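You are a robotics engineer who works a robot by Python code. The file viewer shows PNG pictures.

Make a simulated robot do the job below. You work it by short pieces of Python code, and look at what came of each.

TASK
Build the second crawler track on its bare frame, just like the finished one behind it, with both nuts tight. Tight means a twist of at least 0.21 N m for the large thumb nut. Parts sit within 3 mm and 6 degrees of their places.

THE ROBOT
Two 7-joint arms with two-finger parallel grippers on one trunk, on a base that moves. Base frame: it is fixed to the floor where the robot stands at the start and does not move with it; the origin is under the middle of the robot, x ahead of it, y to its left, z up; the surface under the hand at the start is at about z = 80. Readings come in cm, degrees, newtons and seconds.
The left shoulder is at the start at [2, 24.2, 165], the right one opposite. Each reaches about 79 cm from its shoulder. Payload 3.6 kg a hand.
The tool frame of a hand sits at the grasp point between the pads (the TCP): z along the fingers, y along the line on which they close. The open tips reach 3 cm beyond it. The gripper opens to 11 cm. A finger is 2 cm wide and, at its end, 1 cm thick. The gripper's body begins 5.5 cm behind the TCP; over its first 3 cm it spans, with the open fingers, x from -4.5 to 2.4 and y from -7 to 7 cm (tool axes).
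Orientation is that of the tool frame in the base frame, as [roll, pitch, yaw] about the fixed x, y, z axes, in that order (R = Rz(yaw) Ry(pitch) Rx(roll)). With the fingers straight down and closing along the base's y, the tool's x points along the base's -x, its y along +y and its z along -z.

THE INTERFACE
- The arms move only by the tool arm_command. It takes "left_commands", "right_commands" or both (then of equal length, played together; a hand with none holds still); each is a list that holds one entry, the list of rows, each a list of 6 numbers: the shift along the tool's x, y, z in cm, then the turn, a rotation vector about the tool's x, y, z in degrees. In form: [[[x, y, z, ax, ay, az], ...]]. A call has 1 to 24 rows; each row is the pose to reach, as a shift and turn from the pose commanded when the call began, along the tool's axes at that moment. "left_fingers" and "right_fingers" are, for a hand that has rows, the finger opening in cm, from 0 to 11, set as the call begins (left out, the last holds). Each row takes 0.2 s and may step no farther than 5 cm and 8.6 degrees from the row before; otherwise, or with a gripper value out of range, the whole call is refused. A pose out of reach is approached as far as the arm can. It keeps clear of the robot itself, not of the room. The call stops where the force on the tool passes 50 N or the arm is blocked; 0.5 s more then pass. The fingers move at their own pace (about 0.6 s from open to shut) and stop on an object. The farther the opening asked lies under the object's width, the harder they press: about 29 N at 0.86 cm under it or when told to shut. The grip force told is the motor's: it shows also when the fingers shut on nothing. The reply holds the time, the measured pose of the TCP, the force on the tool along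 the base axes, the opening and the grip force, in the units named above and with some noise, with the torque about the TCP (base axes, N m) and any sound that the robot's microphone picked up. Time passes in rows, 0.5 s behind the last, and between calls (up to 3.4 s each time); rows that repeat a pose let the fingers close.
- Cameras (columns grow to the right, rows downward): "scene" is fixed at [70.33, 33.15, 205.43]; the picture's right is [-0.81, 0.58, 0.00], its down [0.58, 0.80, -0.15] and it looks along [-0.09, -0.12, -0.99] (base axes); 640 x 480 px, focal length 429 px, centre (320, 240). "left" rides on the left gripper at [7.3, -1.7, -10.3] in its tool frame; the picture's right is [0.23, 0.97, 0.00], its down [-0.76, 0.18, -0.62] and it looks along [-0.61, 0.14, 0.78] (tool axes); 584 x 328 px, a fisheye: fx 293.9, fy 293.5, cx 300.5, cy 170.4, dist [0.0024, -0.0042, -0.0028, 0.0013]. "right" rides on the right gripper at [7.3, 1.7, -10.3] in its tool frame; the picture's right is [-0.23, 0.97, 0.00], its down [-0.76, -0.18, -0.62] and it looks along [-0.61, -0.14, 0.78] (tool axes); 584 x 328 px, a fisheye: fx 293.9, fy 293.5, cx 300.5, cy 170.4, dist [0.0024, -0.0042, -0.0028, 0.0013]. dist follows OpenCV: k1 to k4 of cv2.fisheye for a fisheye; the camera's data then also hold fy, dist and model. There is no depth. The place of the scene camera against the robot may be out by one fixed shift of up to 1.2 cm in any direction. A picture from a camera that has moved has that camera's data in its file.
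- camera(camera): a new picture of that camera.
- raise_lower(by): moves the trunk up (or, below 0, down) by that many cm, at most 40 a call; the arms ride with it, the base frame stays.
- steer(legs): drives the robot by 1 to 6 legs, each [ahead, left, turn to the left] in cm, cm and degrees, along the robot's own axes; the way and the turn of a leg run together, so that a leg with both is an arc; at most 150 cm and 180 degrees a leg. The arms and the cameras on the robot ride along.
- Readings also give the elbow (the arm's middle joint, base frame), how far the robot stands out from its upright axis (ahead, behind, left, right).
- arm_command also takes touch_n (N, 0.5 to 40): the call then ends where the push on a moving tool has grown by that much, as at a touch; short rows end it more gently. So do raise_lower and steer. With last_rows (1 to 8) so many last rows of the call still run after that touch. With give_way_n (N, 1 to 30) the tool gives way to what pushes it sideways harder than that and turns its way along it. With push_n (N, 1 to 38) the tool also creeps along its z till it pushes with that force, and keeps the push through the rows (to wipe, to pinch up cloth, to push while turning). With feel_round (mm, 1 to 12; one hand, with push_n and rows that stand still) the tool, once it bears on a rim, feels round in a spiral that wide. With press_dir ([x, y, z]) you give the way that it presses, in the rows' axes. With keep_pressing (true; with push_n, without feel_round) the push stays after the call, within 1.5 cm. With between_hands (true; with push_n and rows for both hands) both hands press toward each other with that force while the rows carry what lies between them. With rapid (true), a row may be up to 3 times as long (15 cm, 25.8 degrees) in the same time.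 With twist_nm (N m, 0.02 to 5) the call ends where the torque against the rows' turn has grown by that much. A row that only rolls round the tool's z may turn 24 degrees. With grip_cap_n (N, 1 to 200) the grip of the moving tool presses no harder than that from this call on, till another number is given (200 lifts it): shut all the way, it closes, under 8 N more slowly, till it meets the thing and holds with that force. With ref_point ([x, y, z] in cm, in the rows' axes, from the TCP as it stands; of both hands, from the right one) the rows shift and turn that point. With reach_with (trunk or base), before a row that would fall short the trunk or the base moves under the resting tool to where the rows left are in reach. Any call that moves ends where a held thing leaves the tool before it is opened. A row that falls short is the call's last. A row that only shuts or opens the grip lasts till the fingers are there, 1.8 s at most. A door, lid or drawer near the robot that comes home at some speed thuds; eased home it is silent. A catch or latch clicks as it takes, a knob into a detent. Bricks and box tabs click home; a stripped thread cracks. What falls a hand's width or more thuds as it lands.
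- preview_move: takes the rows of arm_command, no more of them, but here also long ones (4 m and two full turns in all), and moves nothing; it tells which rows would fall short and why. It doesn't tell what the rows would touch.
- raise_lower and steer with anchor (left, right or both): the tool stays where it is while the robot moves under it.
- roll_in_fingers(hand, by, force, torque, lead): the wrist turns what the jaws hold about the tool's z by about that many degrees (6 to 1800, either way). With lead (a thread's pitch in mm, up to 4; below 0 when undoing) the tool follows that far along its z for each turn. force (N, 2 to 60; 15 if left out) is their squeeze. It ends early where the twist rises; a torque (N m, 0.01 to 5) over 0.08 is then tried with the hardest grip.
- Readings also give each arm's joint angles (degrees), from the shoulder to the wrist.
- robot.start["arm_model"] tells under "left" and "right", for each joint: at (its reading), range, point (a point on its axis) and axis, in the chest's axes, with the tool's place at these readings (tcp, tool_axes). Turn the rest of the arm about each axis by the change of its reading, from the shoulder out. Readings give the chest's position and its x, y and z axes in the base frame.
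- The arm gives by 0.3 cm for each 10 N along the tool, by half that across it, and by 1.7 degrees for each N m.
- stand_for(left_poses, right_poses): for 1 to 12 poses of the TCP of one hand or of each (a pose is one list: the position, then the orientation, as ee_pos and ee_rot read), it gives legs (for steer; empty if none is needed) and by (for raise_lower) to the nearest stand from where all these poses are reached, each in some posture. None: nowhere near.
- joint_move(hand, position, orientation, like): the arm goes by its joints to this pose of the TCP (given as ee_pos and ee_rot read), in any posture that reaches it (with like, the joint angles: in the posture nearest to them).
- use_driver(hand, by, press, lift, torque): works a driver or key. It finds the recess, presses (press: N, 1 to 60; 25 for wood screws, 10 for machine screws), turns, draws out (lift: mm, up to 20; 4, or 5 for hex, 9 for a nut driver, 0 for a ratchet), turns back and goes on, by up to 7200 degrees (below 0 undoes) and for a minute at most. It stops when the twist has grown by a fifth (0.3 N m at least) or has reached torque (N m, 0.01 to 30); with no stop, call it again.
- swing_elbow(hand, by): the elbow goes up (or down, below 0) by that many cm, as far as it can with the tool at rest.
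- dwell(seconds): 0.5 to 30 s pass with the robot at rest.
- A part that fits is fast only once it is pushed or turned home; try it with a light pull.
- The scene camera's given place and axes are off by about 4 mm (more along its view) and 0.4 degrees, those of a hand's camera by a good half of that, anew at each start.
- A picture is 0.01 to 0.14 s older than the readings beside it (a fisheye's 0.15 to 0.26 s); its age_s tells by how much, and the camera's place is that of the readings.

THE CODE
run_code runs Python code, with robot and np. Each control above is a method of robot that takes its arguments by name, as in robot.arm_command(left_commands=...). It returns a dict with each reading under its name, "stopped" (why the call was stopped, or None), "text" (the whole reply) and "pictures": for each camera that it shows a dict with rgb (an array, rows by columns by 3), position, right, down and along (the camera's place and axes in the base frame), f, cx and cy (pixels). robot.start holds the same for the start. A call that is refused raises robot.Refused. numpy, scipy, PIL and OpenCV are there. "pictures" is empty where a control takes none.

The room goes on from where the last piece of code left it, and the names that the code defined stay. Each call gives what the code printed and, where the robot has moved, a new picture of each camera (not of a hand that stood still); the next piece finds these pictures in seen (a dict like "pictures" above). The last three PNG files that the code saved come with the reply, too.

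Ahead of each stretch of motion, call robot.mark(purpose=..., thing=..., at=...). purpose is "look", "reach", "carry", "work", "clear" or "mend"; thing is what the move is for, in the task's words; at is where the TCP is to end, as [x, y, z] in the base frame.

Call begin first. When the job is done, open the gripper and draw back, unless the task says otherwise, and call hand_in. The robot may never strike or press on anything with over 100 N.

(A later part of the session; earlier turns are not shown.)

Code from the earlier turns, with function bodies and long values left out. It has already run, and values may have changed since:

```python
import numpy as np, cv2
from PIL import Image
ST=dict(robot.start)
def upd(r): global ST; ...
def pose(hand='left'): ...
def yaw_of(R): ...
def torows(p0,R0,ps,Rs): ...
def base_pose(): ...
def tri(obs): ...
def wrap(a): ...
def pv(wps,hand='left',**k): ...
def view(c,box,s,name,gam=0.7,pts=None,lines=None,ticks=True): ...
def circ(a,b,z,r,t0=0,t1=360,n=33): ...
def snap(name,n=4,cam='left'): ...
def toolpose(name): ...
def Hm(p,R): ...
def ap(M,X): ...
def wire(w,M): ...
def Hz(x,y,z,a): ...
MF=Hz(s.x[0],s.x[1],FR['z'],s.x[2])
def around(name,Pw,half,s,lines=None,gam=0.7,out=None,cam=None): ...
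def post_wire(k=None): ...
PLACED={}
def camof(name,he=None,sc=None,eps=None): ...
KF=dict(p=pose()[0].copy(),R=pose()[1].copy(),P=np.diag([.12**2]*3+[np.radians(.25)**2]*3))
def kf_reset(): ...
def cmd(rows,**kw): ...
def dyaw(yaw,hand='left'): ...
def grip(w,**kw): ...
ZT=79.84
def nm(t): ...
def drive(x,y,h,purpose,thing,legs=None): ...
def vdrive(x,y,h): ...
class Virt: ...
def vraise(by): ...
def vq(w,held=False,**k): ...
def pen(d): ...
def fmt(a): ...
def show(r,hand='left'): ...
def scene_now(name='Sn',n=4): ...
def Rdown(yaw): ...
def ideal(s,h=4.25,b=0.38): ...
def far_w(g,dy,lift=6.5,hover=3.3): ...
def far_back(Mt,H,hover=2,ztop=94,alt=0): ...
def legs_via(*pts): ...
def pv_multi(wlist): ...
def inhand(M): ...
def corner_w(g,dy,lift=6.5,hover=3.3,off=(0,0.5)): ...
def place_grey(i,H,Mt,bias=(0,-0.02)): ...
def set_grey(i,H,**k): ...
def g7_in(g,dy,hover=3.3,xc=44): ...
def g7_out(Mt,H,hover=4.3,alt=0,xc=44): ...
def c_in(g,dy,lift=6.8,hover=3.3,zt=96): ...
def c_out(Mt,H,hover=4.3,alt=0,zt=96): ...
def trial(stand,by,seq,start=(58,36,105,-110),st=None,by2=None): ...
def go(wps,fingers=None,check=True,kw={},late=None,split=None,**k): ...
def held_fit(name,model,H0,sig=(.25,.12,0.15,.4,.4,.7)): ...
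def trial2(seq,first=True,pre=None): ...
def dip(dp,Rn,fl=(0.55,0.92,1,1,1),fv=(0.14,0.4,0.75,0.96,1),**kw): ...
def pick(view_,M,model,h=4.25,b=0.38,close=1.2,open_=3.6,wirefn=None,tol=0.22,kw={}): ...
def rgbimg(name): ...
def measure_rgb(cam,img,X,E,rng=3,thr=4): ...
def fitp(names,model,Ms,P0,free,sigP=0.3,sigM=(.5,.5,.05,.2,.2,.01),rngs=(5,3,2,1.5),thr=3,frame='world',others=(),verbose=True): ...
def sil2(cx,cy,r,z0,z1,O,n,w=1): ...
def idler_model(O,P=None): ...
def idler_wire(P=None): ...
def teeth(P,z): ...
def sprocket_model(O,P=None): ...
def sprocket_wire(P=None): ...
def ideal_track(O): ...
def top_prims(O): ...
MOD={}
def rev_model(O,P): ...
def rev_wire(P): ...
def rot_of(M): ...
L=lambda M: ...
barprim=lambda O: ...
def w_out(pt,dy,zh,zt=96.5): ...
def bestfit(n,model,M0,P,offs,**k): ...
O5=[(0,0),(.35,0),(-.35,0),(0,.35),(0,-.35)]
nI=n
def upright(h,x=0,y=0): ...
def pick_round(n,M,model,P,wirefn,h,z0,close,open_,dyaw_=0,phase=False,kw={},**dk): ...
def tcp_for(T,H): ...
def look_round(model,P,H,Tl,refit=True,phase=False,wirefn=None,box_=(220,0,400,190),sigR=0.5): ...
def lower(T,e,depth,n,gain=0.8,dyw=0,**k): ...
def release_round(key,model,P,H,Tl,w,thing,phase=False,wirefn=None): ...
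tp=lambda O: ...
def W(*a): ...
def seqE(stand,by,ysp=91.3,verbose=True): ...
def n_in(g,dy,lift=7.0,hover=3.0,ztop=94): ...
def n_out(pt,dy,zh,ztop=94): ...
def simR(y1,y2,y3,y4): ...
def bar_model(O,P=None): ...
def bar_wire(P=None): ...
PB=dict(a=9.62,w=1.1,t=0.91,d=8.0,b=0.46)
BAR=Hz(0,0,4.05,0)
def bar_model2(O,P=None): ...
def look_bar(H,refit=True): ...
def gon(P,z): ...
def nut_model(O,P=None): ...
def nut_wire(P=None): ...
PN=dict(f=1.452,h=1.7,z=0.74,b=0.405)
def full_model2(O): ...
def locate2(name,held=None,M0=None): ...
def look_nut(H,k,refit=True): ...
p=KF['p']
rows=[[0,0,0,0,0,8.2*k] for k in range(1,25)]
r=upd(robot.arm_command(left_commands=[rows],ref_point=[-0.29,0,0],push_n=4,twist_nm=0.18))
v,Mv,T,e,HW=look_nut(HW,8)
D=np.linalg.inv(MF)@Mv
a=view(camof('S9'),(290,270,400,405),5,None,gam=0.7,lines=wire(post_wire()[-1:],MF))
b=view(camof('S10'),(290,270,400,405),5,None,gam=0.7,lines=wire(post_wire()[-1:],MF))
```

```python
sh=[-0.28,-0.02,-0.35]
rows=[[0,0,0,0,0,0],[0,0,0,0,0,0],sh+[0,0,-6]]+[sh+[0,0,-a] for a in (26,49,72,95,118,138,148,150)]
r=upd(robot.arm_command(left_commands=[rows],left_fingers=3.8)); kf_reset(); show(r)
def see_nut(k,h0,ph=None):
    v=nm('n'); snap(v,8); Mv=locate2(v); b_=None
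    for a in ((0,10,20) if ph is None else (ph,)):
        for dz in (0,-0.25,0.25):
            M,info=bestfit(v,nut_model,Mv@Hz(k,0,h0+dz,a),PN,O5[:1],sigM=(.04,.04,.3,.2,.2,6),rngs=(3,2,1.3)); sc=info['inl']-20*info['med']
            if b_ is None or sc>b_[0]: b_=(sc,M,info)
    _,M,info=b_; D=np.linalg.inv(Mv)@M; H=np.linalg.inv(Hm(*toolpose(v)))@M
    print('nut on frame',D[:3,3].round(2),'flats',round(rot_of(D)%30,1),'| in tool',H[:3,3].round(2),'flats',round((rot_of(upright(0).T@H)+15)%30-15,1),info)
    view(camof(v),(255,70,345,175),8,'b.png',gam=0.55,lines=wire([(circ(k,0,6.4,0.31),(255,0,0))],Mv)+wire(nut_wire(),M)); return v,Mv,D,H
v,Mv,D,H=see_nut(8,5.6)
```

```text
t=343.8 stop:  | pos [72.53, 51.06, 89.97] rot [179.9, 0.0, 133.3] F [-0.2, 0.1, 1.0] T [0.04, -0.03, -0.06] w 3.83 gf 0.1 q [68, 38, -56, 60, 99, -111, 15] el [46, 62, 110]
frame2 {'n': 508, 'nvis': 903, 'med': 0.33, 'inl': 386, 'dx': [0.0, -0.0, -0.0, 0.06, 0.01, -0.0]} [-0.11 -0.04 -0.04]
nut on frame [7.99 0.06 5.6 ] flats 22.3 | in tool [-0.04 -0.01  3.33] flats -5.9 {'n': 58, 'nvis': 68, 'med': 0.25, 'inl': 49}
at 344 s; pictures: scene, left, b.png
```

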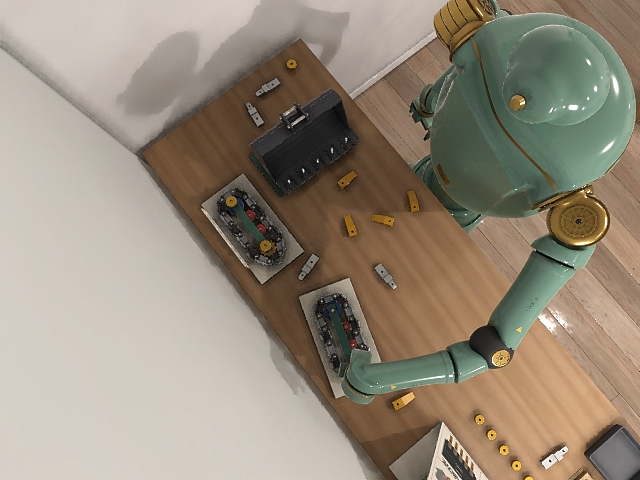

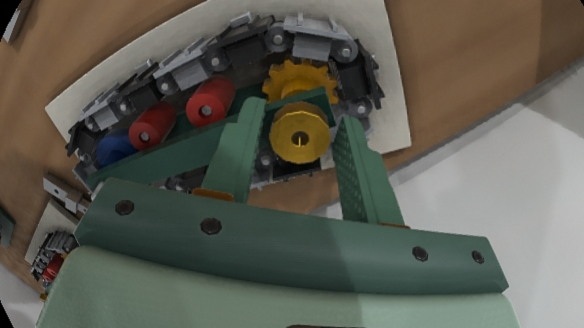

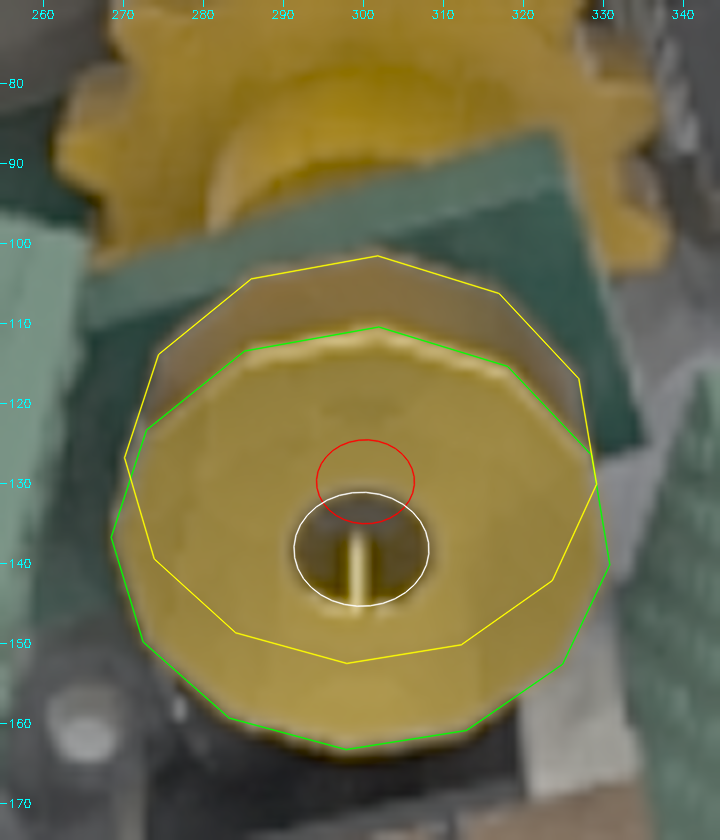

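```python
r=upd(robot.roll_in_fingers(hand='left',by=720,force=15,torque=0.08,lead=1.25)); kf_reset(); show(r); print(r['stopped'])
v,Mv,D,H=see_nut(8,5.35)
```

```text
t=389.5 stop:  | pos [72.54, 51.39, 89.64] rot [-179.9, 0.0, 132.3] F [0.2, -0.4, -0.1] T [0.01, -0.03, 0.02] w 4.43 gf 0.1 q [64, 35, -45, 59, 94, -116, 14] el [45, 60, 108]
   >> fingers rolled: 720.0
   >> strokes: 6
None
frame2 {'n': 513, 'nvis': 883, 'med': 0.33, 'inl': 365, 'dx': [0.0, -0.0, -0.0, 0.05, 0.02, -0.01]} [ 0.09  0.08 -0.08]
nut on frame [8.   0.06 5.37] flats 2.7 | in tool [-0.04 -0.01  3.31] flats 5.3 {'n': 57, 'nvis': 68, 'med': 0.24, 'inl': 49}
at 390 s; pictures: scene, left, b.png
```

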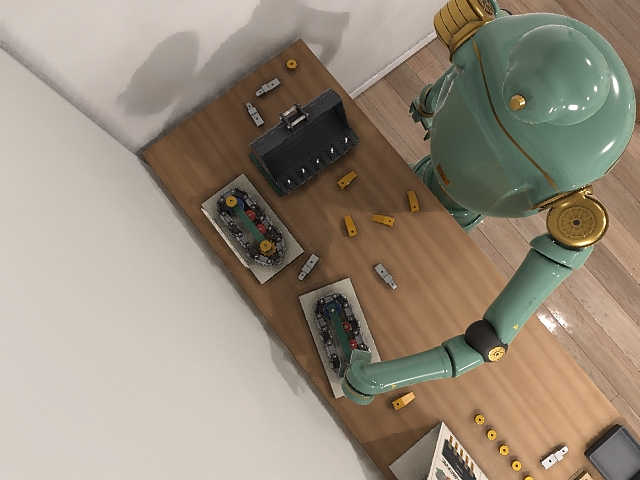

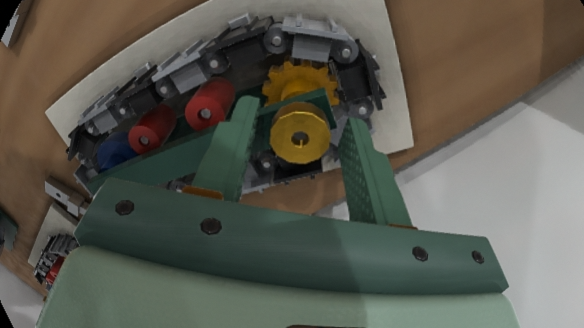

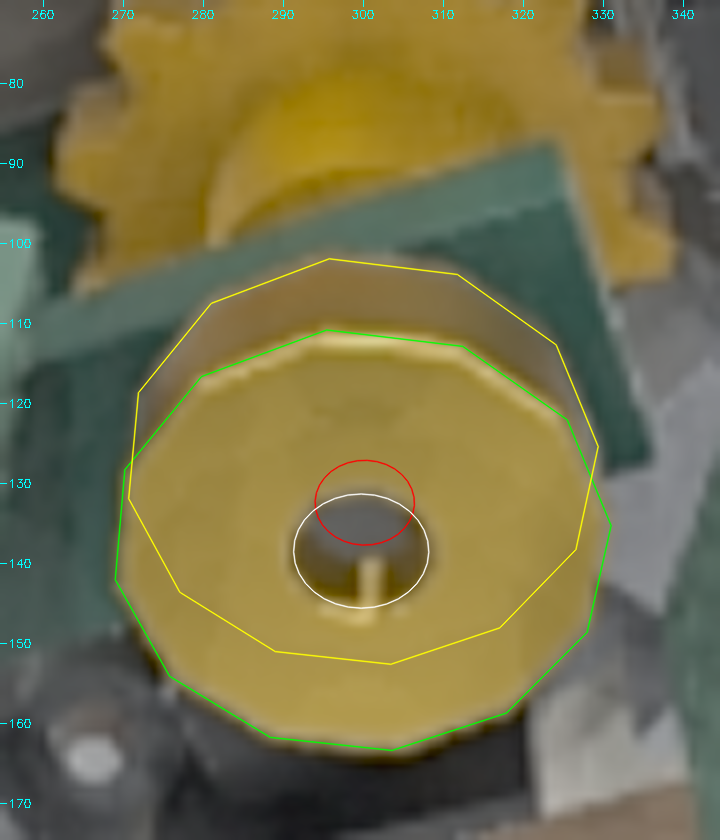

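```python
r=upd(robot.roll_in_fingers(hand='left',by=1440,force=15,torque=0.08,lead=1.25)); kf_reset(); show(r); print(r['stopped'])
v,Mv,D,H=see_nut(8,5.0); print(rot_of(np.linalg.inv(MF)@Mv))
```

```text
t=430.5 stop: the twist at the wrist rose to the torque asked for | pos [72.58, 51.07, 89.4] rot [-179.2, 0.2, 135.4] F [-1.0, -0.2, -0.2] T [0.03, -0.04, 0.0] w 4.24 gf 0.1 q [63, 33, -42, 58, 92, -118, 16] el [45, 60, 108]
   >> fingers rolled: 523.0
   >> strokes: 6
   >> stopped: the twist at the wrist rose to the torque asked for
the twist at the wrist rose to the torque asked for
frame2 {'n': 524, 'nvis': 920, 'med': 0.35, 'inl': 376, 'dx': [0.0, -0.0, -0.0, 0.07, 0.01, -0.01]} [-0.02  0.12 -0.06]
nut on frame [8.   0.07 5.19] flats 7.9 | in tool [ 0.15 -0.01  3.26] flats 7.4 {'n': 57, 'nvis': 68, 'med': 0.28, 'inl': 50}
-0.12420908932795637
at 431 s; pictures: scene, left, b.png
```

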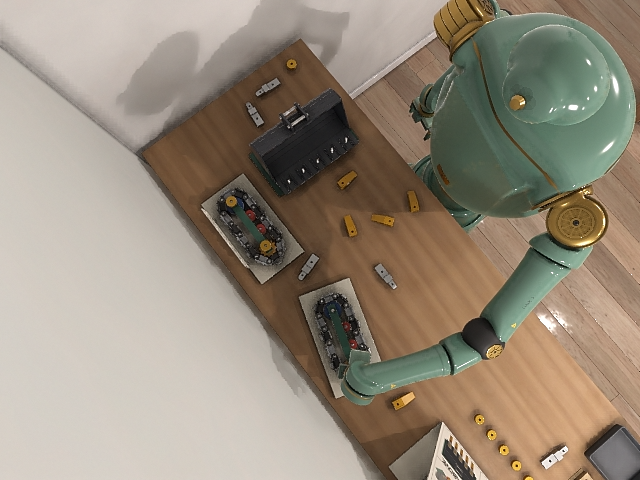

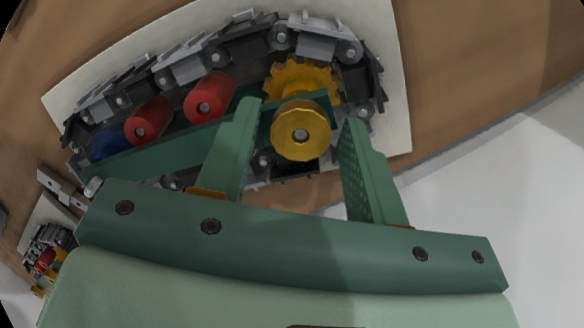

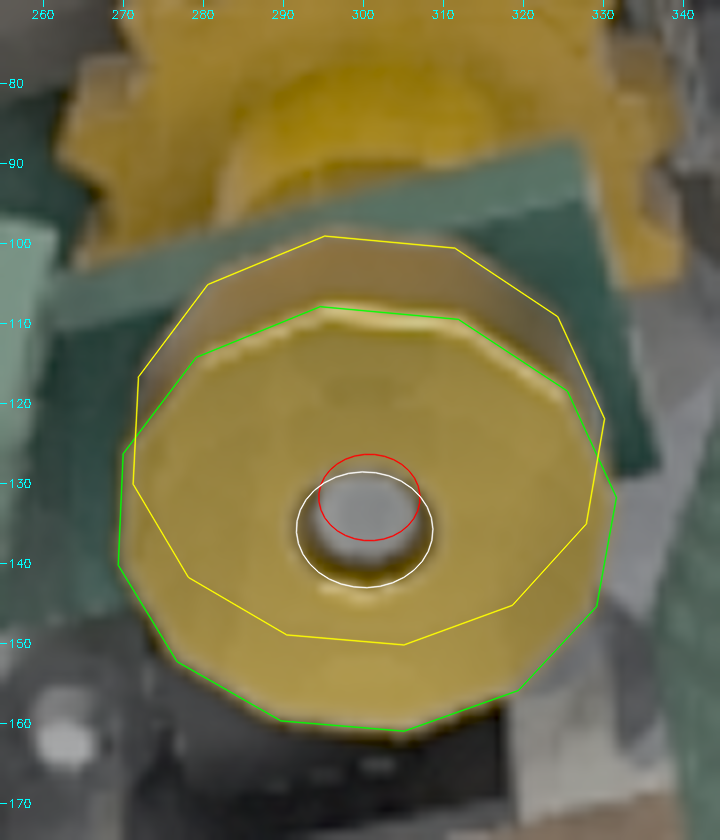

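```python
ims=[]
for n_ in ('m2','m1'):
    Mf=MOD[n_]; b_=None
    for a in (0,10,20):
        for z in (4.8,5.0,5.2):
            M,info=bestfit(n_,nut_model,Mf@Hz(-8,0,z,a),PN,O5[:1],sigM=(.04,.04,.3,.2,.2,6),rngs=(3,2,1.3)); sc=info['inl']-20*info['med']
            if b_ is None or sc>b_[0]: b_=(sc,M,info)
    print(n_,(np.linalg.inv(Mf)@b_[1])[:3,3].round(2),b_[2])
    M2,info=bestfit(n_,bar_model2,Mf@BAR,PB,O5[:1],sigM=(.05,.05,.3,.2,.2,.3),rngs=(3,1.3),others=[(b_[1],lambda O:nut_model(O))]); print('  bar',(np.linalg.inv(Mf)@M2)[:3,3].round(2),info)
    ims.append(cv2.resize(around(n_,ap(b_[1],[0,0,1.7]),22 if n_=='m2' else 18,10,gam=0.55,lines=wire([(circ(-8,0,6.4,0.31),(255,0,0))],Mf)+wire(nut_wire(),b_[1])),(440,440)))
Image.fromarray(np.hstack(ims)).save('a.png')
M2,info=bestfit(v,bar_model2,Mv@BAR,PB,O5[:1],sigM=(.05,.05,.3,.2,.2,.3),rngs=(3,1.3),others=[(Mv@D,lambda O:nut_model(O))]); print('my bar',(np.linalg.inv(Mv)@M2)[:3,3].round(2),info)
```

```text
m2 [-8.01  0.05  4.97] {'n': 42, 'nvis': 48, 'med': 0.22, 'inl': 36}
  bar [0.   0.05 4.  ] {'n': 123, 'nvis': 185, 'med': 0.14, 'inl': 120}
m1 [-7.98  0.02  5.05] {'n': 54, 'nvis': 69, 'med': 0.29, 'inl': 47}
  bar [0.   0.02 3.94] {'n': 100, 'nvis': 197, 'med': 0.19, 'inl': 88}
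my bar [ 0.   -0.02  4.22] {'n': 101, 'nvis': 111, 'med': 0.18, 'inl': 95}
at 431 s; pictures: a.png
```

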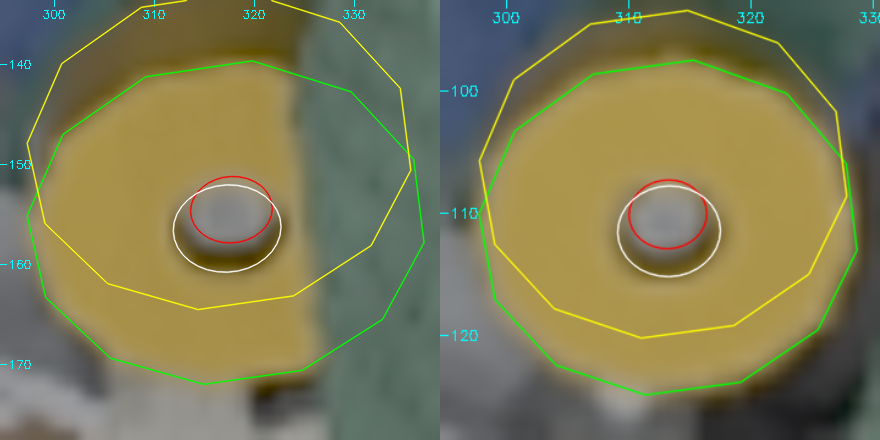

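```python
p0,R0=KF['p'].copy(),KF['R'].copy(); R1=Rdown(yaw_of(R0)+7.4); p1=p0+R0@np.array([0.11,-0.01,0])
r=cmd(torows(p0,R0,[p1],[R1])); show(r)
r=grip(1.0)
def tighten(deg,tw,stepd=2.0):
    rows=[[0,0,0,0,0,float(a)] for a in np.arange(stepd,deg+0.01,stepd)]; y0=ST['left_ee_rot'][2]
    r=upd(robot.arm_command(left_commands=[rows],twist_nm=tw)); kf_reset(); show(r); print(r['stopped'],'turned',round(wrap(y0-r['left_ee_rot'][2]),1)); return r
r=tighten(24,0.30)
c=scene_now('S11',6); view(camof('S11'),(290,270,400,405),5,'a.png',gam=0.7,lines=wire(post_wire()[-1:],MF))
```

```text
t=431.1 stop:  | pos [72.53, 51.14, 89.43] rot [-180.0, 0.2, 142.4] F [-0.3, 0.0, -0.4] T [0.0, -0.03, -0.02] w 4.24 gf 0.2 q [62, 34, -42, 59, 92, -117, 24] el [45, 60, 108]
t=431.6 stop:  | pos [72.48, 51.19, 89.39] rot [179.9, 0.2, 142.4] F [0.9, -1.1, 0.1] T [0.04, -0.03, 0.01] w 2.82 gf 28.6 q [62, 34, -42, 60, 92, -117, 24] el [45, 60, 107]
t=436.2 stop: stopped in row 11 (left hand): the torque grew by the amount | pos [72.55, 51.15, 89.4] rot [-179.7, -0.1, 122.0] F [-1.0, -1.3, -0.1] T [0.13, -0.21, -0.12] w 2.7 gf 28.5 q [62, 33, -42, 59, 92, -118, 3] el [45, 60, 107]
stopped in row 11 (left hand): the torque grew by the amount asked; the commanded pose is now the measured one turned 20.4
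at 436 s; pictures: scene, left, a.png
```

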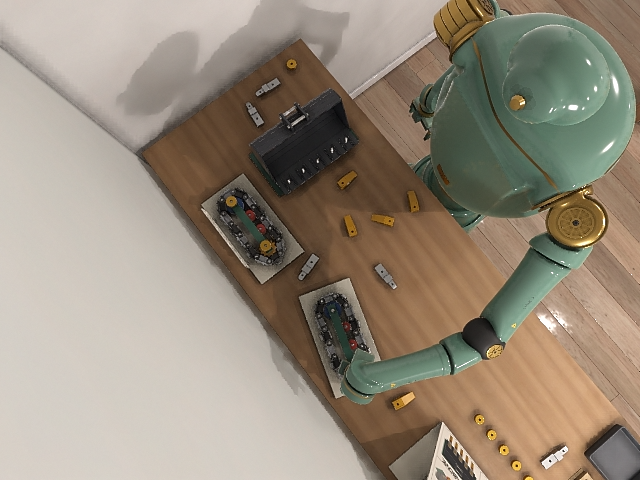

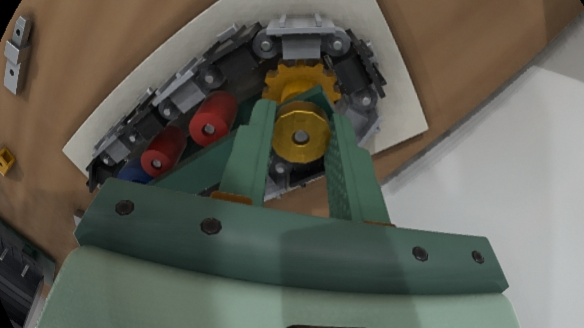

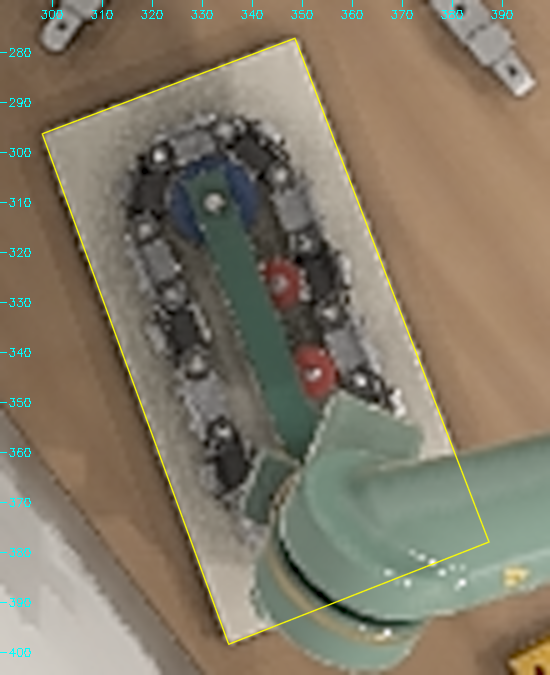

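```python
def nut_angle(k):
    v=nm('n'); snap(v,6); Mv=locate2(v); b_=None
    for a in (0,7.5,15,22.5):
        M,info=bestfit(v,nut_model,Mv@Hz(k,0,5.15,a),PN,O5[:1],sigM=(.05,.05,.2,.2,.2,6),rngs=(3,2,1.3)); sc=info['inl']-20*info['med']
        if b_ is None or sc>b_[0]: b_=(sc,M,info)
    D=np.linalg.inv(Mv)@b_[1]; H=np.linalg.inv(Hm(*toolpose(v)))@b_[1]; print('nut',D[:3,3].round(2),'flats',round(rot_of(D)%30,1),'in tool',round((rot_of(upright(0).T@H)+15)%30-15,1),b_[2])
nut_angle(8)
def hold_turn(deg,tw):
    rows=[[0,0,0,0,0,float(a)] for a in np.linspace(0,deg,int(round(deg/1.25))+1)[1:]]; rows+=[rows[-1]]*3; y0=ST['left_ee_rot'][2]
    r=upd(robot.arm_command(left_commands=[rows],twist_nm=tw)); kf_reset(); show(r); print(r['stopped'],'turned',round(wrap(y0-r['left_ee_rot'][2]),1)); return r
r=hold_turn(5,0.58); nut_angle(8)
```

```text
frame2 {'n': 419, 'nvis': 743, 'med': 0.38, 'inl': 300, 'dx': [0.01, -0.01, -0.04, 0.01, -0.06, -0.06]} [ 0.04  0.09 -0.07]
nut [8.03 0.07 5.2 ] flats 22.9 in tool 5.9 {'n': 47, 'nvis': 53, 'med': 0.22, 'inl': 40}
t=438.9 stop:  | pos [72.53, 51.17, 89.4] rot [-179.9, 0.1, 117.5] F [2.4, -1.2, -0.3] T [-0.24, 0.22, 0.17] w 2.7 gf 29.3 q [62, 34, -42, 59, 92, -118, -1] el [45, 60, 107]
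None turned 4.5
frame2 {'n': 419, 'nvis': 714, 'med': 0.38, 'inl': 297, 'dx': [0.0, -0.0, -0.01, 0.07, -0.03, -0.02]} [-0.04  0.14 -0.02]
nut [8.03 0.06 5.15] flats 18.7 in tool 6.0 {'n': 46, 'nvis': 55, 'med': 0.18, 'inl': 40}
at 439 s; pictures: scene, left
```

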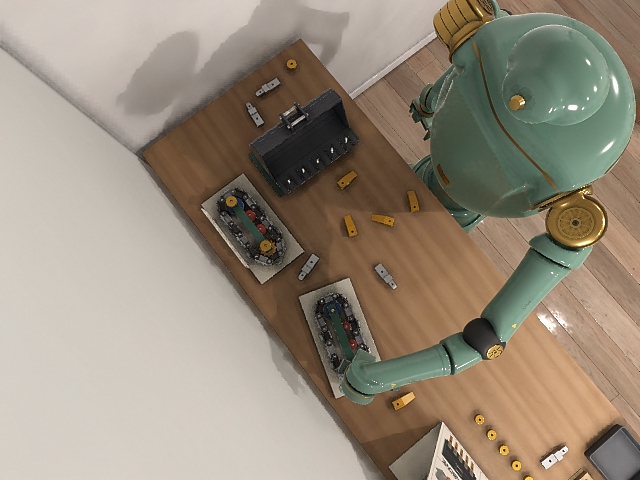

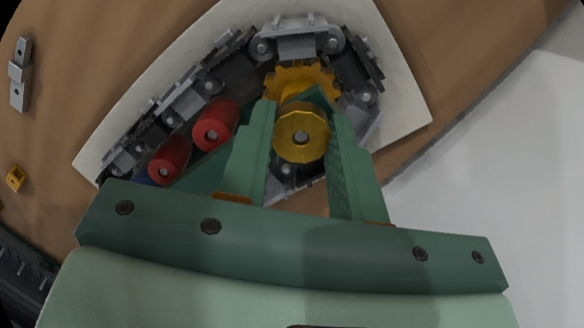

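```python
r=upd(robot.roll_in_fingers(hand='left',by=45,force=28,torque=0.34,lead=1.25)); kf_reset(); show(r); print(r['stopped'])
nut_angle(8)
c=scene_now('S11',6); view(camof('S11'),(290,270,400,405),5,'a.png',gam=0.7,lines=wire(post_wire()[-1:],MF))
```

```text
t=448.1 stop: the twist at the wrist rose to the torque asked for | pos [72.72, 51.21, 89.37] rot [-179.8, 0.1, 114.7] F [-0.5, 0.4, 0.1] T [0.0, 0.01, 0.0] w 4.23 gf 0.0 q [62, 33, -42, 58, 91, -118, -4] el [45, 59, 107]
   >> fingers rolled: 1.0
   >> strokes: 2
   >> stopped: the twist at the wrist rose to the torque asked for
the twist at the wrist rose to the torque asked for
frame2 {'n': 410, 'nvis': 706, 'med': 0.4, 'inl': 287, 'dx': [0.01, -0.0, -0.01, 0.06, -0.01, -0.03]} [ 0.01  0.03 -0.02]
nut [8.02 0.05 5.15] flats 16.0 in tool 6.1 {'n': 59, 'nvis': 68, 'med': 0.19, 'inl': 52}
at 448 s; pictures: scene, left, a.png
```

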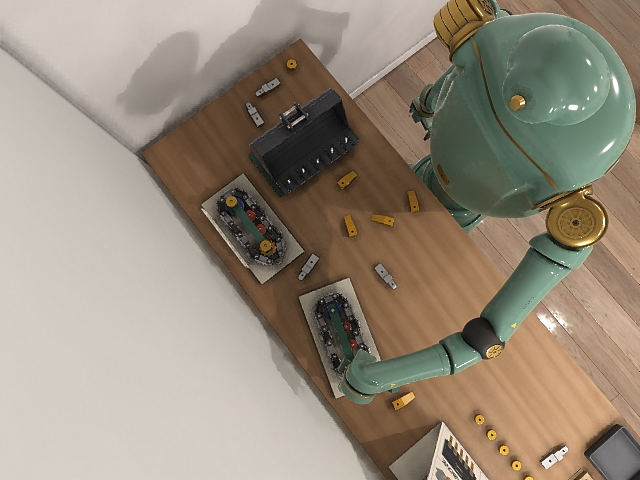

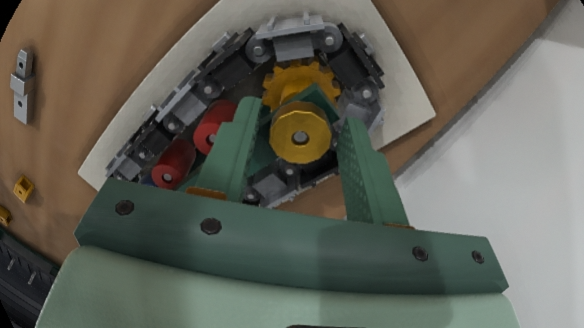

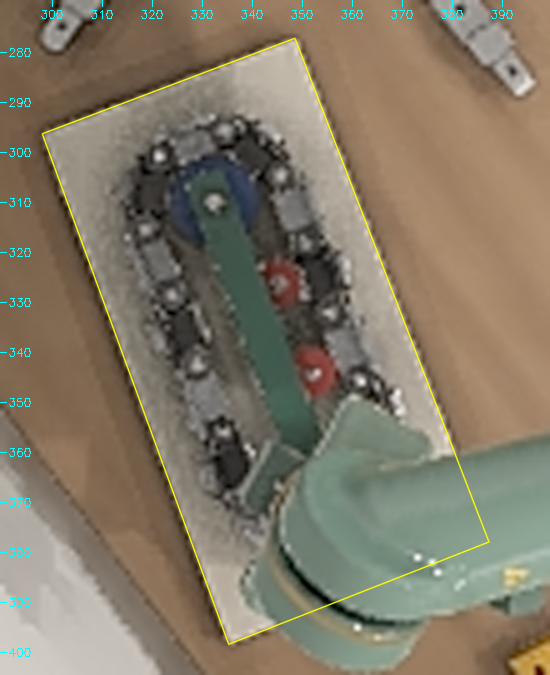

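```python
PLACED['nutP']=(Hz(8.02,0.05,5.15,16),lambda O:nut_model(O))
g2=np.array([34.4,-33.15,ZT+3.55])
def simN(stand,pre,ypick=90,yplace=200,xc=42):
    res=[]
    with Virt():
        p=KF['p']; res.append(('out',vq([[p[0],p[1],p[2]+3,0],[p[0]-3,p[1]-2,96,0],[*pre,dyaw(ypick+10.8+stand[2]*-1-21.6)]])))
        vdrive(*stand); dy=dyaw(ypick); p=KF['p']
        res.append(('in',vq([[39,-22,102,dy*.8],[g2[0]+0.5,g2[1]+1.5,93,dy],[g2[0],g2[1],g2[2]+3,dy],[*g2,dy]])))
        pt=(MF@Hz(-8,0,6.4+3.5,0))[:3,3]; dy=dyaw(yplace); p=KF['p']
        res.append(('back',vq([[p[0],p[1]+0.3,p[2]+3.5,0],[p[0]+1,p[1]+3,95,0],[xc-3,-21,103,dy*.1],[xc+8,-3,104,dy*.4],[61,22,98,dy*.85],[pt[0]-0.5,pt[1]-1.5,93.3,dy],[pt[0],pt[1],pt[2]-0.8,dy]],held=True)))
        p=KF['p']; res.append(('turn',vq([[*p,-110],[*p,-216]],held=True)))
    for k,a in res: print('  ',k,fmt(a),{k_:v for k_,v in a['clk'].items() if v<3.5})
simN((9.1,0.2,-28),(48,32,104))
simN((9.0,3,-32),(48,36,104))
simN((9.1,0,-20),(48,28,104))
```

```text
drive -> tool [ 48.8  -6.5 104. ] 90 shoulder [ 26.   18.  121.2]
   out n11 mg20(j4) err0.0 cl0.6 q[81, 36, -69, 124, 137, -136, 73] el[48, 60, 115] dq12 q6 138 {'cam': 0.6}
   in n13 mg2(j2) err0.0 cl1.2 q[57, -21, -77, 59, 81, -112, 49] el[39, -5, 104] dq10 q6 135 {'arm:bucket': 2.4, 'arm:brk': 2.4, 'arm:wallR': 2.9, 'hand:bucket': 3.4, 'hand:brk': 1.2, 'hand:wallR': 2.9}
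   back n24 mg2(j2) err0.0 cl0.9 q[50, 90, -65, 87, 114, -80, 68] el[43, 44, 120] dq11 q6 139 {'arm:bucket': 2.6, 'arm:brk': 2.4, 'arm:wallR': 3.0, 'hand:bucket': 2.6, 'hand:brk': 0.9, 'hand:wallR': 3.0}
   turn n29 mg24(j7) err0.0 cl4.0 q[50, 90, -65, 87, 114, -80, -148] el[43, 44, 120] dq8 q6 80 {}
  drive -> tool [ 49.6  -2.7 104. ] 90 shoulder [ 27.1  19.6 121.2]
   out n11 mg16(j4) err0.0 cl0.7 q[80, 44, -66, 128, 137, -135, 73] el[46, 64, 115] dq11 q6 137 {'cam': 0.7}
   in n13 mg0(j2) err0.0 cl0.6 q[59, -23, -75, 52, 79, -109, 47] el[38, -5, 105] dq11 q6 135 {'arm:bucket': 3.2, 'arm:brk': 3.4, 'arm:wallR': 2.9, 'hand:bucket': 2.8, 'hand:brk': 0.6, 'hand:wallR': 2.9}
   back n24 mg1(j2) err0.0 cl0.9 q[49, 95, -68, 92, 114, -75, 70] el[44, 46, 122] dq11 q6 141 {'arm:brk': 3.2, 'arm:wallR': 3.0, 'hand:bucket': 2.6, 'hand:brk': 0.9, 'hand:wallR': 3.0}
   turn n29 mg26(j7) err0.0 cl4.0 q[54, 95, -73, 92, 114, -76, -146] el[44, 46, 122] dq8 q6 76 {}
  drive -> tool [ 48.8  -5.1 104. ] 90 shoulder [ 23.4  20.  121.2]
   out n12 mg25(j6) err0.0 cl0.5 q[82, 29, -70, 119, 136, -136, 68] el[49, 56, 115] dq11 q6 139 {'cam': 0.5}
   in n13 mg0(j2) err7.8 cl1.2 q[61, -23, -89, 59, 85, -103, 45] el[39, -2, 105] dq21 q6 136 {'arm:bucket': 2.7, 'arm:brk': 3.2, 'hand:bucket': 3.2, 'hand:brk': 1.2, 'hand:wallR': 2.9, 'cam': 1.5}
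   back n24 mg0(j2) err4.9 cl-0.3 q[49, 74, -51, 82, 109, -97, 73] el[41, 45, 114] dq27 q6 141 {'arm:bucket': 2.6, 'arm:brk': 3.4, 'hand:bucket': 2.6, 'hand:brk': 0.9, 'hand:wallR': 3.0, 'cam': -0.3}
   turn n29 mg31(j7) err0.0 cl4.0 q[40, 71, -38, 82, 107, -102, -141] el[41, 44, 113] dq8 q6 102 {}
at 448 s; pictures: none, as the robot has not moved
```

```python
def simN(stand,pre,by=0,ypick=90,yplace=200,xc=40,zc=103):
    res=[]; print(stand,pre,by)
    with Virt():
        if by: vraise(by)
        p=KF['p']; dy=dyaw(ypick-(stand[2]+10.8)); res.append(('out',vq(([[p[0],p[1],p[2]+3,0],[p[0]-3,p[1]-2,96,0]] if not by else [])+[[*pre,dy]])))
        vdrive(*stand); dy=dyaw(ypick); p=KF['p']
        res.append(('in',vq([[xc-3,-22,zc-1,dy*.8],[g2[0]+0.3,g2[1]+1.5,93,dy],[g2[0],g2[1],g2[2]+3,dy],[*g2,dy]])))
        pt=(MF@Hz(-8,0,6.4+3.5,0))[:3,3]; dy=dyaw(yplace); p=KF['p']
        res.append(('back',vq([[p[0],p[1]+0.3,p[2]+3.5,0],[p[0]+0.5,p[1]+2,95,0],[xc-3,-22,zc+0.5,dy*.1],[xc+8,-4,zc+1.5,dy*.4],[61,22,98,dy*.85],[pt[0]-0.5,pt[1]-1.5,93.3,dy],[pt[0],pt[1],pt[2]-0.8,dy]],held=True)))
        p=KF['p']; res.append(('turn',vq([[*p,-110],[*p,-216]],held=True)))
    for k,a in res: print('  ',k,fmt(a),{k_:v for k_,v in a['clk'].items() if v<2.8})
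simN((9.3,-4,-33),(50,40,104))
simN((9.3,-4,-38),(50,43,104))
simN((9.3,-4,-33),(50,40,104),by=7.3)
simN((9.3,-4,-38),(50,43,104),by=7.3)
```

```text
(9.3, -4, -33) (50, 40, 104) 0
  drive -> tool [ 53.2  -7.5 104. ] 90 shoulder [ 27.7  12.3 121.2]
   out n10 mg18(j4) err0.0 cl0.6 q[76, 51, -62, 126, 138, -136, 66] el[44, 67, 115] dq12 q6 138 {'cam': 0.6}
   in n13 mg16(j2) err0.0 cl-1.8 q[54, -7, -77, 80, 85, -121, 63] el[43, -6, 101] dq9 q6 136 {'arm:bucket': -0.8, 'arm:brk': -1.8, 'hand:brk': 1.3, 'cam': 1.3}
   back n25 mg2(j4) err0.0 cl-1.6 q[61, 100, -84, 84, 120, -71, 55] el[43, 39, 123] dq10 q6 137 {'arm:bucket': -0.5, 'arm:brk': -1.6, 'hand:brk': 1.5}
   turn n29 mg12(j7) err0.0 cl4.0 q[74, 100, -95, 84, 118, -74, -160] el[43, 40, 122] dq8 q6 74 {}
(9.3, -4, -38) (50, 43, 104) 0
  drive -> tool [ 54.1  -8.6 104. ] 90 shoulder [ 29.1  10.6 121.2]
   out n10 mg16(j4) err0.0 cl0.7 q[74, 56, -59, 128, 138, -136, 66] el[42, 69, 115] dq12 q6 137 {'cam': 0.7}
   in n13 mg14(j4) err0.0 cl-2.7 q[53, -2, -75, 86, 86, -123, 68] el[45, -6, 100] dq9 q6 136 {'arm:bucket': -1.6, 'arm:brk': -2.7, 'arm:bback': 2.2, 'hand:brk': 1.4, 'cam': 1.5}
   back n25 mg1(j4) err1.4 cl-2.6 q[65, 106, -93, 85, 122, -67, 50] el[44, 38, 124] dq11 q6 137 {'arm:bucket': -1.3, 'arm:brk': -2.6, 'arm:bback': 2.6, 'hand:brk': 1.5}
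   turn n29 mg11(j7) err0.0 cl4.0 q[90, 108, -109, 85, 116, -77, -161] el[42, 39, 121] dq8 q6 77 {}
(9.3, -4, -33) (50, 40, 104) 7.3
  drive -> tool [ 53.2  -7.5 104. ] 90 shoulder [ 26.6  13.6 128.6]
   out n9 mg22(j4) err0.0 cl1.2 q[59, 47, -58, 122, 121, -134, 58] el[41, 67, 116] dq12 q6 134 {'cam': 1.2}
   in n13 mg12(j2) err0.0 cl1.3 q[45, -11, -75, 63, 70, -105, 45] el[39, -5, 106] dq10 q6 134 {'hand:brk': 1.3, 'cam': 1.3}
   back n25 mg7(j4) err0.0 cl1.5 q[21, 90, -57, 75, 118, -60, 50] el[45, 38, 127] dq13 q6 142 {'hand:brk': 1.5}
   turn n29 mg6(j7) err0.0 cl4.0 q[21, 90, -56, 75, 118, -61, -166] el[45, 38, 127] dq8 q6 61 {}
(9.3, -4, -38) (50, 43, 104) 7.3
  drive -> tool [ 54.1  -8.6 104. ] 90 shoulder [ 28.1  12.  128.6]
   out n9 mg21(j4) err0.0 cl1.4 q[56, 52, -55, 123, 120, -132, 58] el[39, 69, 117] dq13 q6 132 {'cam': 1.4}
   in n13 mg17(j2) err0.0 cl1.4 q[44, -6, -73, 70, 70, -108, 50] el[40, -5, 105] dq10 q6 134 {'hand:brk': 1.4, 'cam': 1.5}
   back n25 mg3(j4) err0.0 cl1.5 q[27, 96, -73, 77, 127, -50, 42] el[48, 36, 129] dq14 q6 142 {'hand:brk': 1.5}
   turn n29 mg2(j7) err0.0 cl4.0 q[62, 96, -103, 77, 122, -55, -170] el[47, 37, 128] dq23 q6 55 {}
at 448 s; pictures: none, as the robot has not moved
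```

```python
def n2_in(dy,hover):
    p=KF['p']; return [[p[0]-7,p[1]-12,99,dy*.2],[56,-27,96,dy*.6],[40,-31,90.5,dy*.95],[g2[0]+0.7,g2[1]+0.4,g2[2]+hover+2,dy],[g2[0],g2[1],g2[2]+hover,dy]]
def n2_back(pt,dy,hover):
    p=KF['p']; return [[p[0]+0.2,p[1]+0.2,p[2]+2.8,0],[41,-31,90.5,0],[57,-27,94.5,dy*.05],[68.5,-15,95.5,dy*.25],[69.5,12,95.5,dy*.72],[pt[0],pt[1]-3.5,94,dy*.98],[pt[0],pt[1],pt[2]+hover+1.2,dy],[pt[0],pt[1],pt[2]+hover,dy]]
def simN2(stand,by,ypick=90,yplace=200):
    res=[]; print(stand,by)
    with Virt():
        if by: vraise(by)
        vdrive(*stand); res.append(('in',vq(n2_in(dyaw(ypick),0))))
        pt=(MF@Hz(-8,0,6.4+3.5,0))[:3,3]; res.append(('back',vq(n2_back(pt,dyaw(yplace),-0.8),held=True)))
        p=KF['p']; res.append(('turn',vq([[*p,-110],[*p,-200]],held=True)))
    for k,a in res: print('  ',k,fmt(a),{k_:v for k_,v in a['clk'].items() if v<3.2})
simN2((9.3,-3.5,-32),10); simN2((9.3,-3.5,-36),10); simN2((9.3,-3.5,-36),13)
```

```text
(9.3, -3.5, -32) 10
  drive -> tool [78.5 -4.  99.4] 94 shoulder [ 25.9  14.7 131.3]
   in n17 mg7(j2) err0.0 cl2.9 q[43, -16, -73, 52, 63, -98, 36] el[36, -5, 109] dq6 q6 119 {'arm:wallR': 2.9, 'hand:wallR': 2.9}
   back n25 mg8(j2) err0.0 cl0.7 q[-2, 77, -20, 70, 106, -72, 55] el[43, 39, 123] dq8 q6 118 {'arm:wallR': 3.0, 'hand:bucket': 1.9, 'hand:model': 2.9, 'hand:bback': 0.7, 'hand:wallR': 3.0}
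   turn n27 mg29(j7) err0.0 cl4.0 q[-7, 71, -6, 70, 100, -80, -143] el[42, 39, 121] dq8 q6 80 {}
(9.3, -3.5, -36) 10
  drive -> tool [78.3 -8.8 99.4] 90 shoulder [ 27.1  13.5 131.3]
   in n16 mg12(j2) err0.0 cl2.9 q[42, -11, -71, 58, 63, -100, 40] el[38, -5, 108] dq7 q6 121 {'arm:wallR': 2.9, 'hand:wallR': 2.9}
   back n25 mg13(j2) err0.0 cl0.7 q[-14, 88, -27, 72, 119, -55, 47] el[47, 38, 128] dq12 q6 119 {'arm:wallR': 3.0, 'hand:bucket': 1.9, 'hand:model': 2.9, 'hand:bback': 0.7, 'hand:wallR': 3.0}
   turn n27 mg20(j7) err0.0 cl4.0 q[-20, 87, -20, 72, 118, -56, -152] el[47, 38, 128] dq8 q6 56 {}
(9.3, -3.5, -36) 13
  drive -> tool [ 78.3  -8.8 102.4] 90 shoulder [ 26.7  13.7 134.3]
   in n16 mg9(j2) err0.0 cl2.9 q[41, -14, -71, 48, 59, -91, 33] el[36, -6, 111] dq7 q6 114 {'arm:wallR': 2.9, 'hand:wallR': 2.9}
   back n25 mg10(j2) err0.0 cl0.7 q[-12, 76, -17, 66, 108, -65, 50] el[45, 38, 126] dq9 q6 113 {'arm:wallR': 3.0, 'hand:bucket': 1.9, 'hand:model': 2.9, 'hand:bback': 0.7, 'hand:wallR': 3.0}
   turn n27 mg24(j7) err0.0 cl4.0 q[-16, 69, -1, 66, 100, -74, -148] el[43, 38, 123] dq8 q6 74 {}
at 448 s; pictures: none, as the robot has not moved
```

```python
p=KF['p']; robot.mark(purpose='clear',thing='large thumb nut',at=[round(float(a),1) for a in (p[0],p[1],p[2]+10)])
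r=upd(robot.raise_lower(by=10)); kf_reset(); show(r); print(ST['chest position'],ST['stands out']); snap('f1',8)
simN2((9.3,-3.5,-35),0)
```

```text
t=450.0 stop:  | pos [72.59, 51.11, 99.25] rot [-179.7, 0.1, 114.7] F [0.7, 0.1, -0.3] T [0.02, 0.02, -0.03] w 4.23 gf 0.0 q [62, 26, -35, 46, 82, -116, -12] el [44, 56, 118]
[10.16, 25.86, 131.28] [64.8, 31.6, 43.9, 34.9]
(9.3, -3.5, -35) 0
  drive -> tool [78.2 -7.7 99.2] 91 shoulder [ 26.3  13.6 131.2]
   in n16 mg10(j2) err0.0 cl2.9 q[39, -13, -65, 57, 59, -102, 37] el[36, -5, 108] dq7 q6 126 {'arm:wallR': 2.9, 'hand:wallR': 2.9}
   back n25 mg11(j2) err0.0 cl0.7 q[-16, 63, 14, 70, 95, -90, 56] el[41, 38, 118] dq9 q6 125 {'arm:wallR': 3.0, 'hand:bucket': 1.9, 'hand:model': 2.9, 'hand:bback': 0.7, 'hand:wallR': 3.0}
   turn n27 mg29(j7) err0.0 cl4.0 q[-15, 60, 17, 70, 92, -93, -143] el[40, 37, 116] dq8 q6 93 {}
at 450 s; pictures: scene, right, left
```

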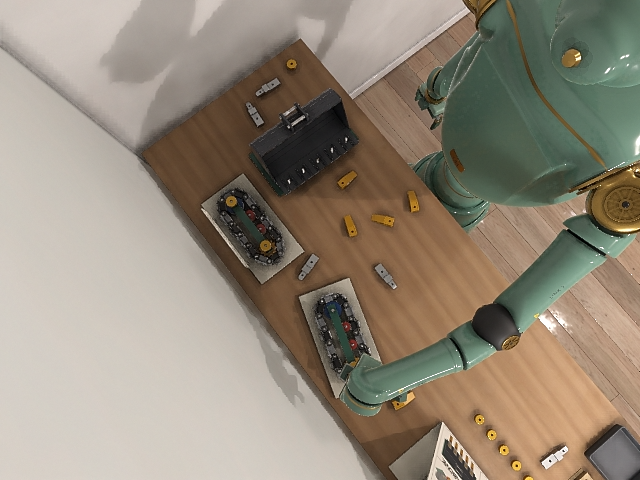

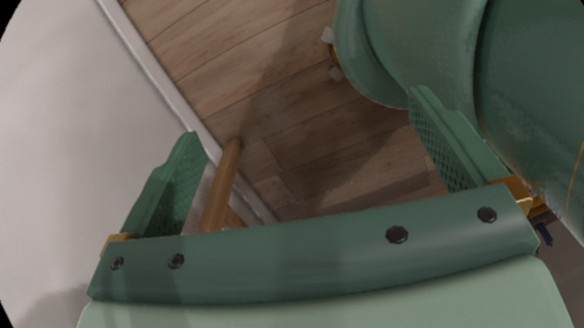

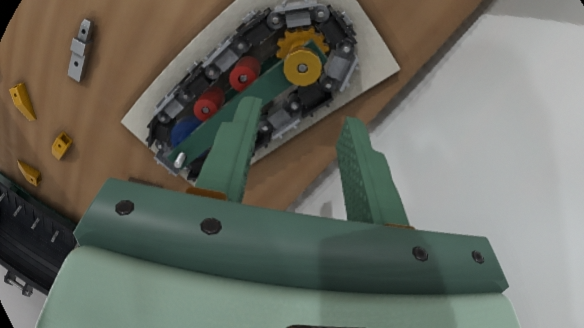

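```python
print(tri([(camof('m1'),(510,24)),(camof('m2'),(572,49))]), tri([(camof('m1'),(478.5,11.5)),(camof('m2'),(528,30))]))
legs=legs_via((7.7,11.5,-23),(9.25,-3.3,-35)); print(legs)
with Virt():
    for s in ((7.9,19,-17),(7.7,11.5,-23),(8.5,4,-29),(9.25,-3.3,-35)): vdrive(*s)
```

```text
(array([80.52, 12.74, 92.26]), [[0.4, -2.0], [-0.7, 2.6]]) (array([79.77, 12.24, 88.41]), [[0.2, -0.7], [-0.2, 0.9]])
[[4.08, -14.63, -12.2], [8.55, -12.22, -12.0]]
  drive -> tool [74.7 36.3 99.2] 109 shoulder [ 18.8  40.5 131.2]
  drive -> tool [75.9 21.8 99.2] 103 shoulder [ 20.8  31.8 131.2]
  drive -> tool [77.4  7.1 99.2] 97 shoulder [ 23.7  22.8 131.2]
  drive -> tool [78.1 -7.5 99.2] 91 shoulder [ 26.3  13.8 131.2]
at 450 s; pictures: none, as the robot has not moved
```

```python
r=drive(9.25,-3.3,-35,'reach','large thumb nut',legs=legs); print(base_pose()); snap('f2',8)
def n2_back(pt,dy,hover):
    p=KF['p']; return [[p[0]+0.2,p[1]+0.2,p[2]+2.8,0],[41,-31.3,90.5,0],[59,-28.5,94.5,dy*.03],[70.5,-17,95.5,dy*.2],[70.3,12,95.5,dy*.72],[pt[0],pt[1]-3.5,94,dy*.98],[pt[0],pt[1],pt[2]+hover+1.2,dy],[pt[0],pt[1],pt[2]+hover,dy]]
with Virt():
    a=vq(n2_in(dyaw(90),0)); print(fmt(a),a['clk']); pt=(MF@Hz(-8,0,6.4+3.5,0))[:3,3]; a=vq(n2_back(pt,dyaw(180),-0.8),held=True); print(fmt(a),a['clk'])
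print(pv(n2_in(dyaw(90),0)))
for k in ('f2','m1',nI,'L1','L2'):
    try:
        M,info=bestfit(k,nut_model,Hz(34.4,-33.15,ZT,0),PN,O5,sigM=(.8,.8,.05,.1,.1,.1),rngs=(4,2,1.3)); print(k,M[:3,3].round(2),info)
    except Exception as ex: print(k,'not seen')
```

```text
t=453.0 stop:  | pos [78.55, -7.86, 99.36] rot [-179.8, 0.1, 90.3] F [-0.2, -0.6, -0.2] T [-0.01, 0.0, 0.01] w 4.23 gf 0.1 q [62, 26, -35, 46, 82, -116, -12] el [55, 9, 118]
[  9.95  -3.93 -35.2 ]
n16 mg10(j2) err0.0 cl2.9 q[38, -13, -66, 58, 59, -103, 38] el[36, -5, 107] dq7 q6 126 {'arm:wallR': 2.9, 'hand:sign': 3.3, 'hand:wallR': 2.9}
n26 mg11(j2) err0.0 cl2.9 q[-22, 66, 13, 72, 98, -84, 36] el[41, 38, 119] dq11 q6 123 {'arm:wallR': 3.0, 'hand:model': 2.9, 'hand:bback': 3.6, 'hand:wallR': 3.0}
(17, 'every row is in reach')
f2 [ 34.58 -32.97  79.85] {'n': 67, 'nvis': 69, 'med': 0.17, 'inl': 57}
m1 [ 34.47 -33.22  79.84] {'n': 56, 'nvis': 69, 'med': 0.17, 'inl': 47}
c114 [ 35.79 -32.54  79.83] {'n': 59, 'nvis': 70, 'med': 0.1, 'inl': 53}
L1 [ 34.67 -33.21  79.85] {'n': 67, 'nvis': 69, 'med': 0.19, 'inl': 61}
L2 [ 34.64 -33.18  79.84] {'n': 56, 'nvis': 69, 'med': 0.15, 'inl': 54}
at 453 s; pictures: scene, right, left
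```

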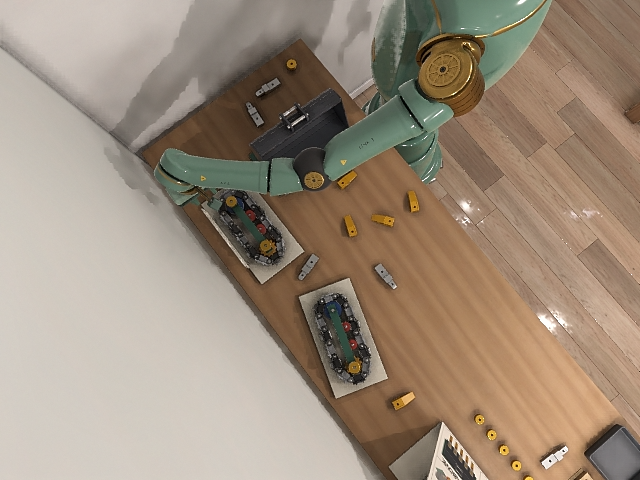

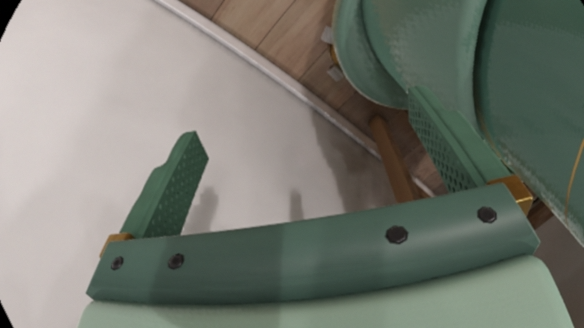

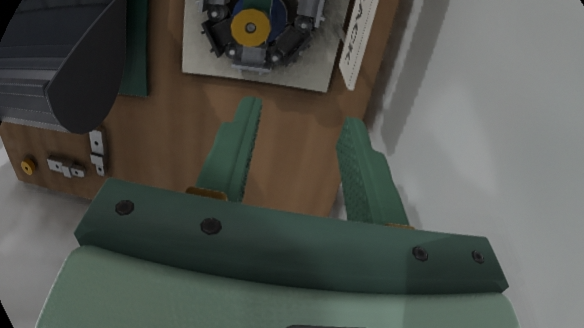

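```python
g2=np.array([34.6,-33.1,ZT+3.55]); w=n2_in(dyaw(90),2.2); w[-2][:3]=[g2[0]+0.3,g2[1]+0.15,g2[2]+3.8]
robot.mark(purpose='reach',thing='large thumb nut',at=[round(float(a),1) for a in g2])
r=go(w)
def see_loose(M0):
    n=nm('c'); snap(n,8); b_=None
    for a in (0,10,20):
        M,info=bestfit(n,nut_model,M0@Hz(0,0,0,a),PN,O5,sigM=(.6,.6,.3,.2,.2,6),rngs=(5,3,1.3)); sc=info['inl']-20*info['med']
        if b_ is None or sc>b_[0]: b_=(sc,M,info)
    _,M,info=b_; H=np.linalg.inv(Hm(*toolpose(n)))@M; a=(rot_of(upright(0).T@H)+15)%30-15; print(M[:3,3].round(2),'in tool',H[:3,3].round(2),'flats',round(a,1),info)
    around(n,M[:3,3]+[0,0,1.3],40,9,gam=0.6,out='b.png',lines=wire(nut_wire(),M)); return n,M,H,a
n,M,H,a=see_loose(Hz(g2[0],g2[1],ZT,0)); print(KF['p'],pose()[0])
```

```text
t=456.6 stop:  | pos [34.45, -33.12, 85.61] rot [-180.0, 0.0, 89.8] F [0.0, -0.1, -0.2] T [-0.01, -0.01, 0.01] w 4.23 gf 0.1 q [39, -12, -65, 63, 62, -109, 42] el [37, -5, 107]
   rows 17 innov [-0.15 -0.02  0.02 -0.    0.   -0.2 ]
[ 34.69 -32.99  80.03] in tool [0.14 0.22 5.52] flats 2.6 {'n': 66, 'nvis': 68, 'med': 0.14, 'inl': 64}
[ 34.50306963 -33.08035391  85.61299021] [ 34.45 -33.12  85.61]
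at 457 s; pictures: scene, left, b.png
```

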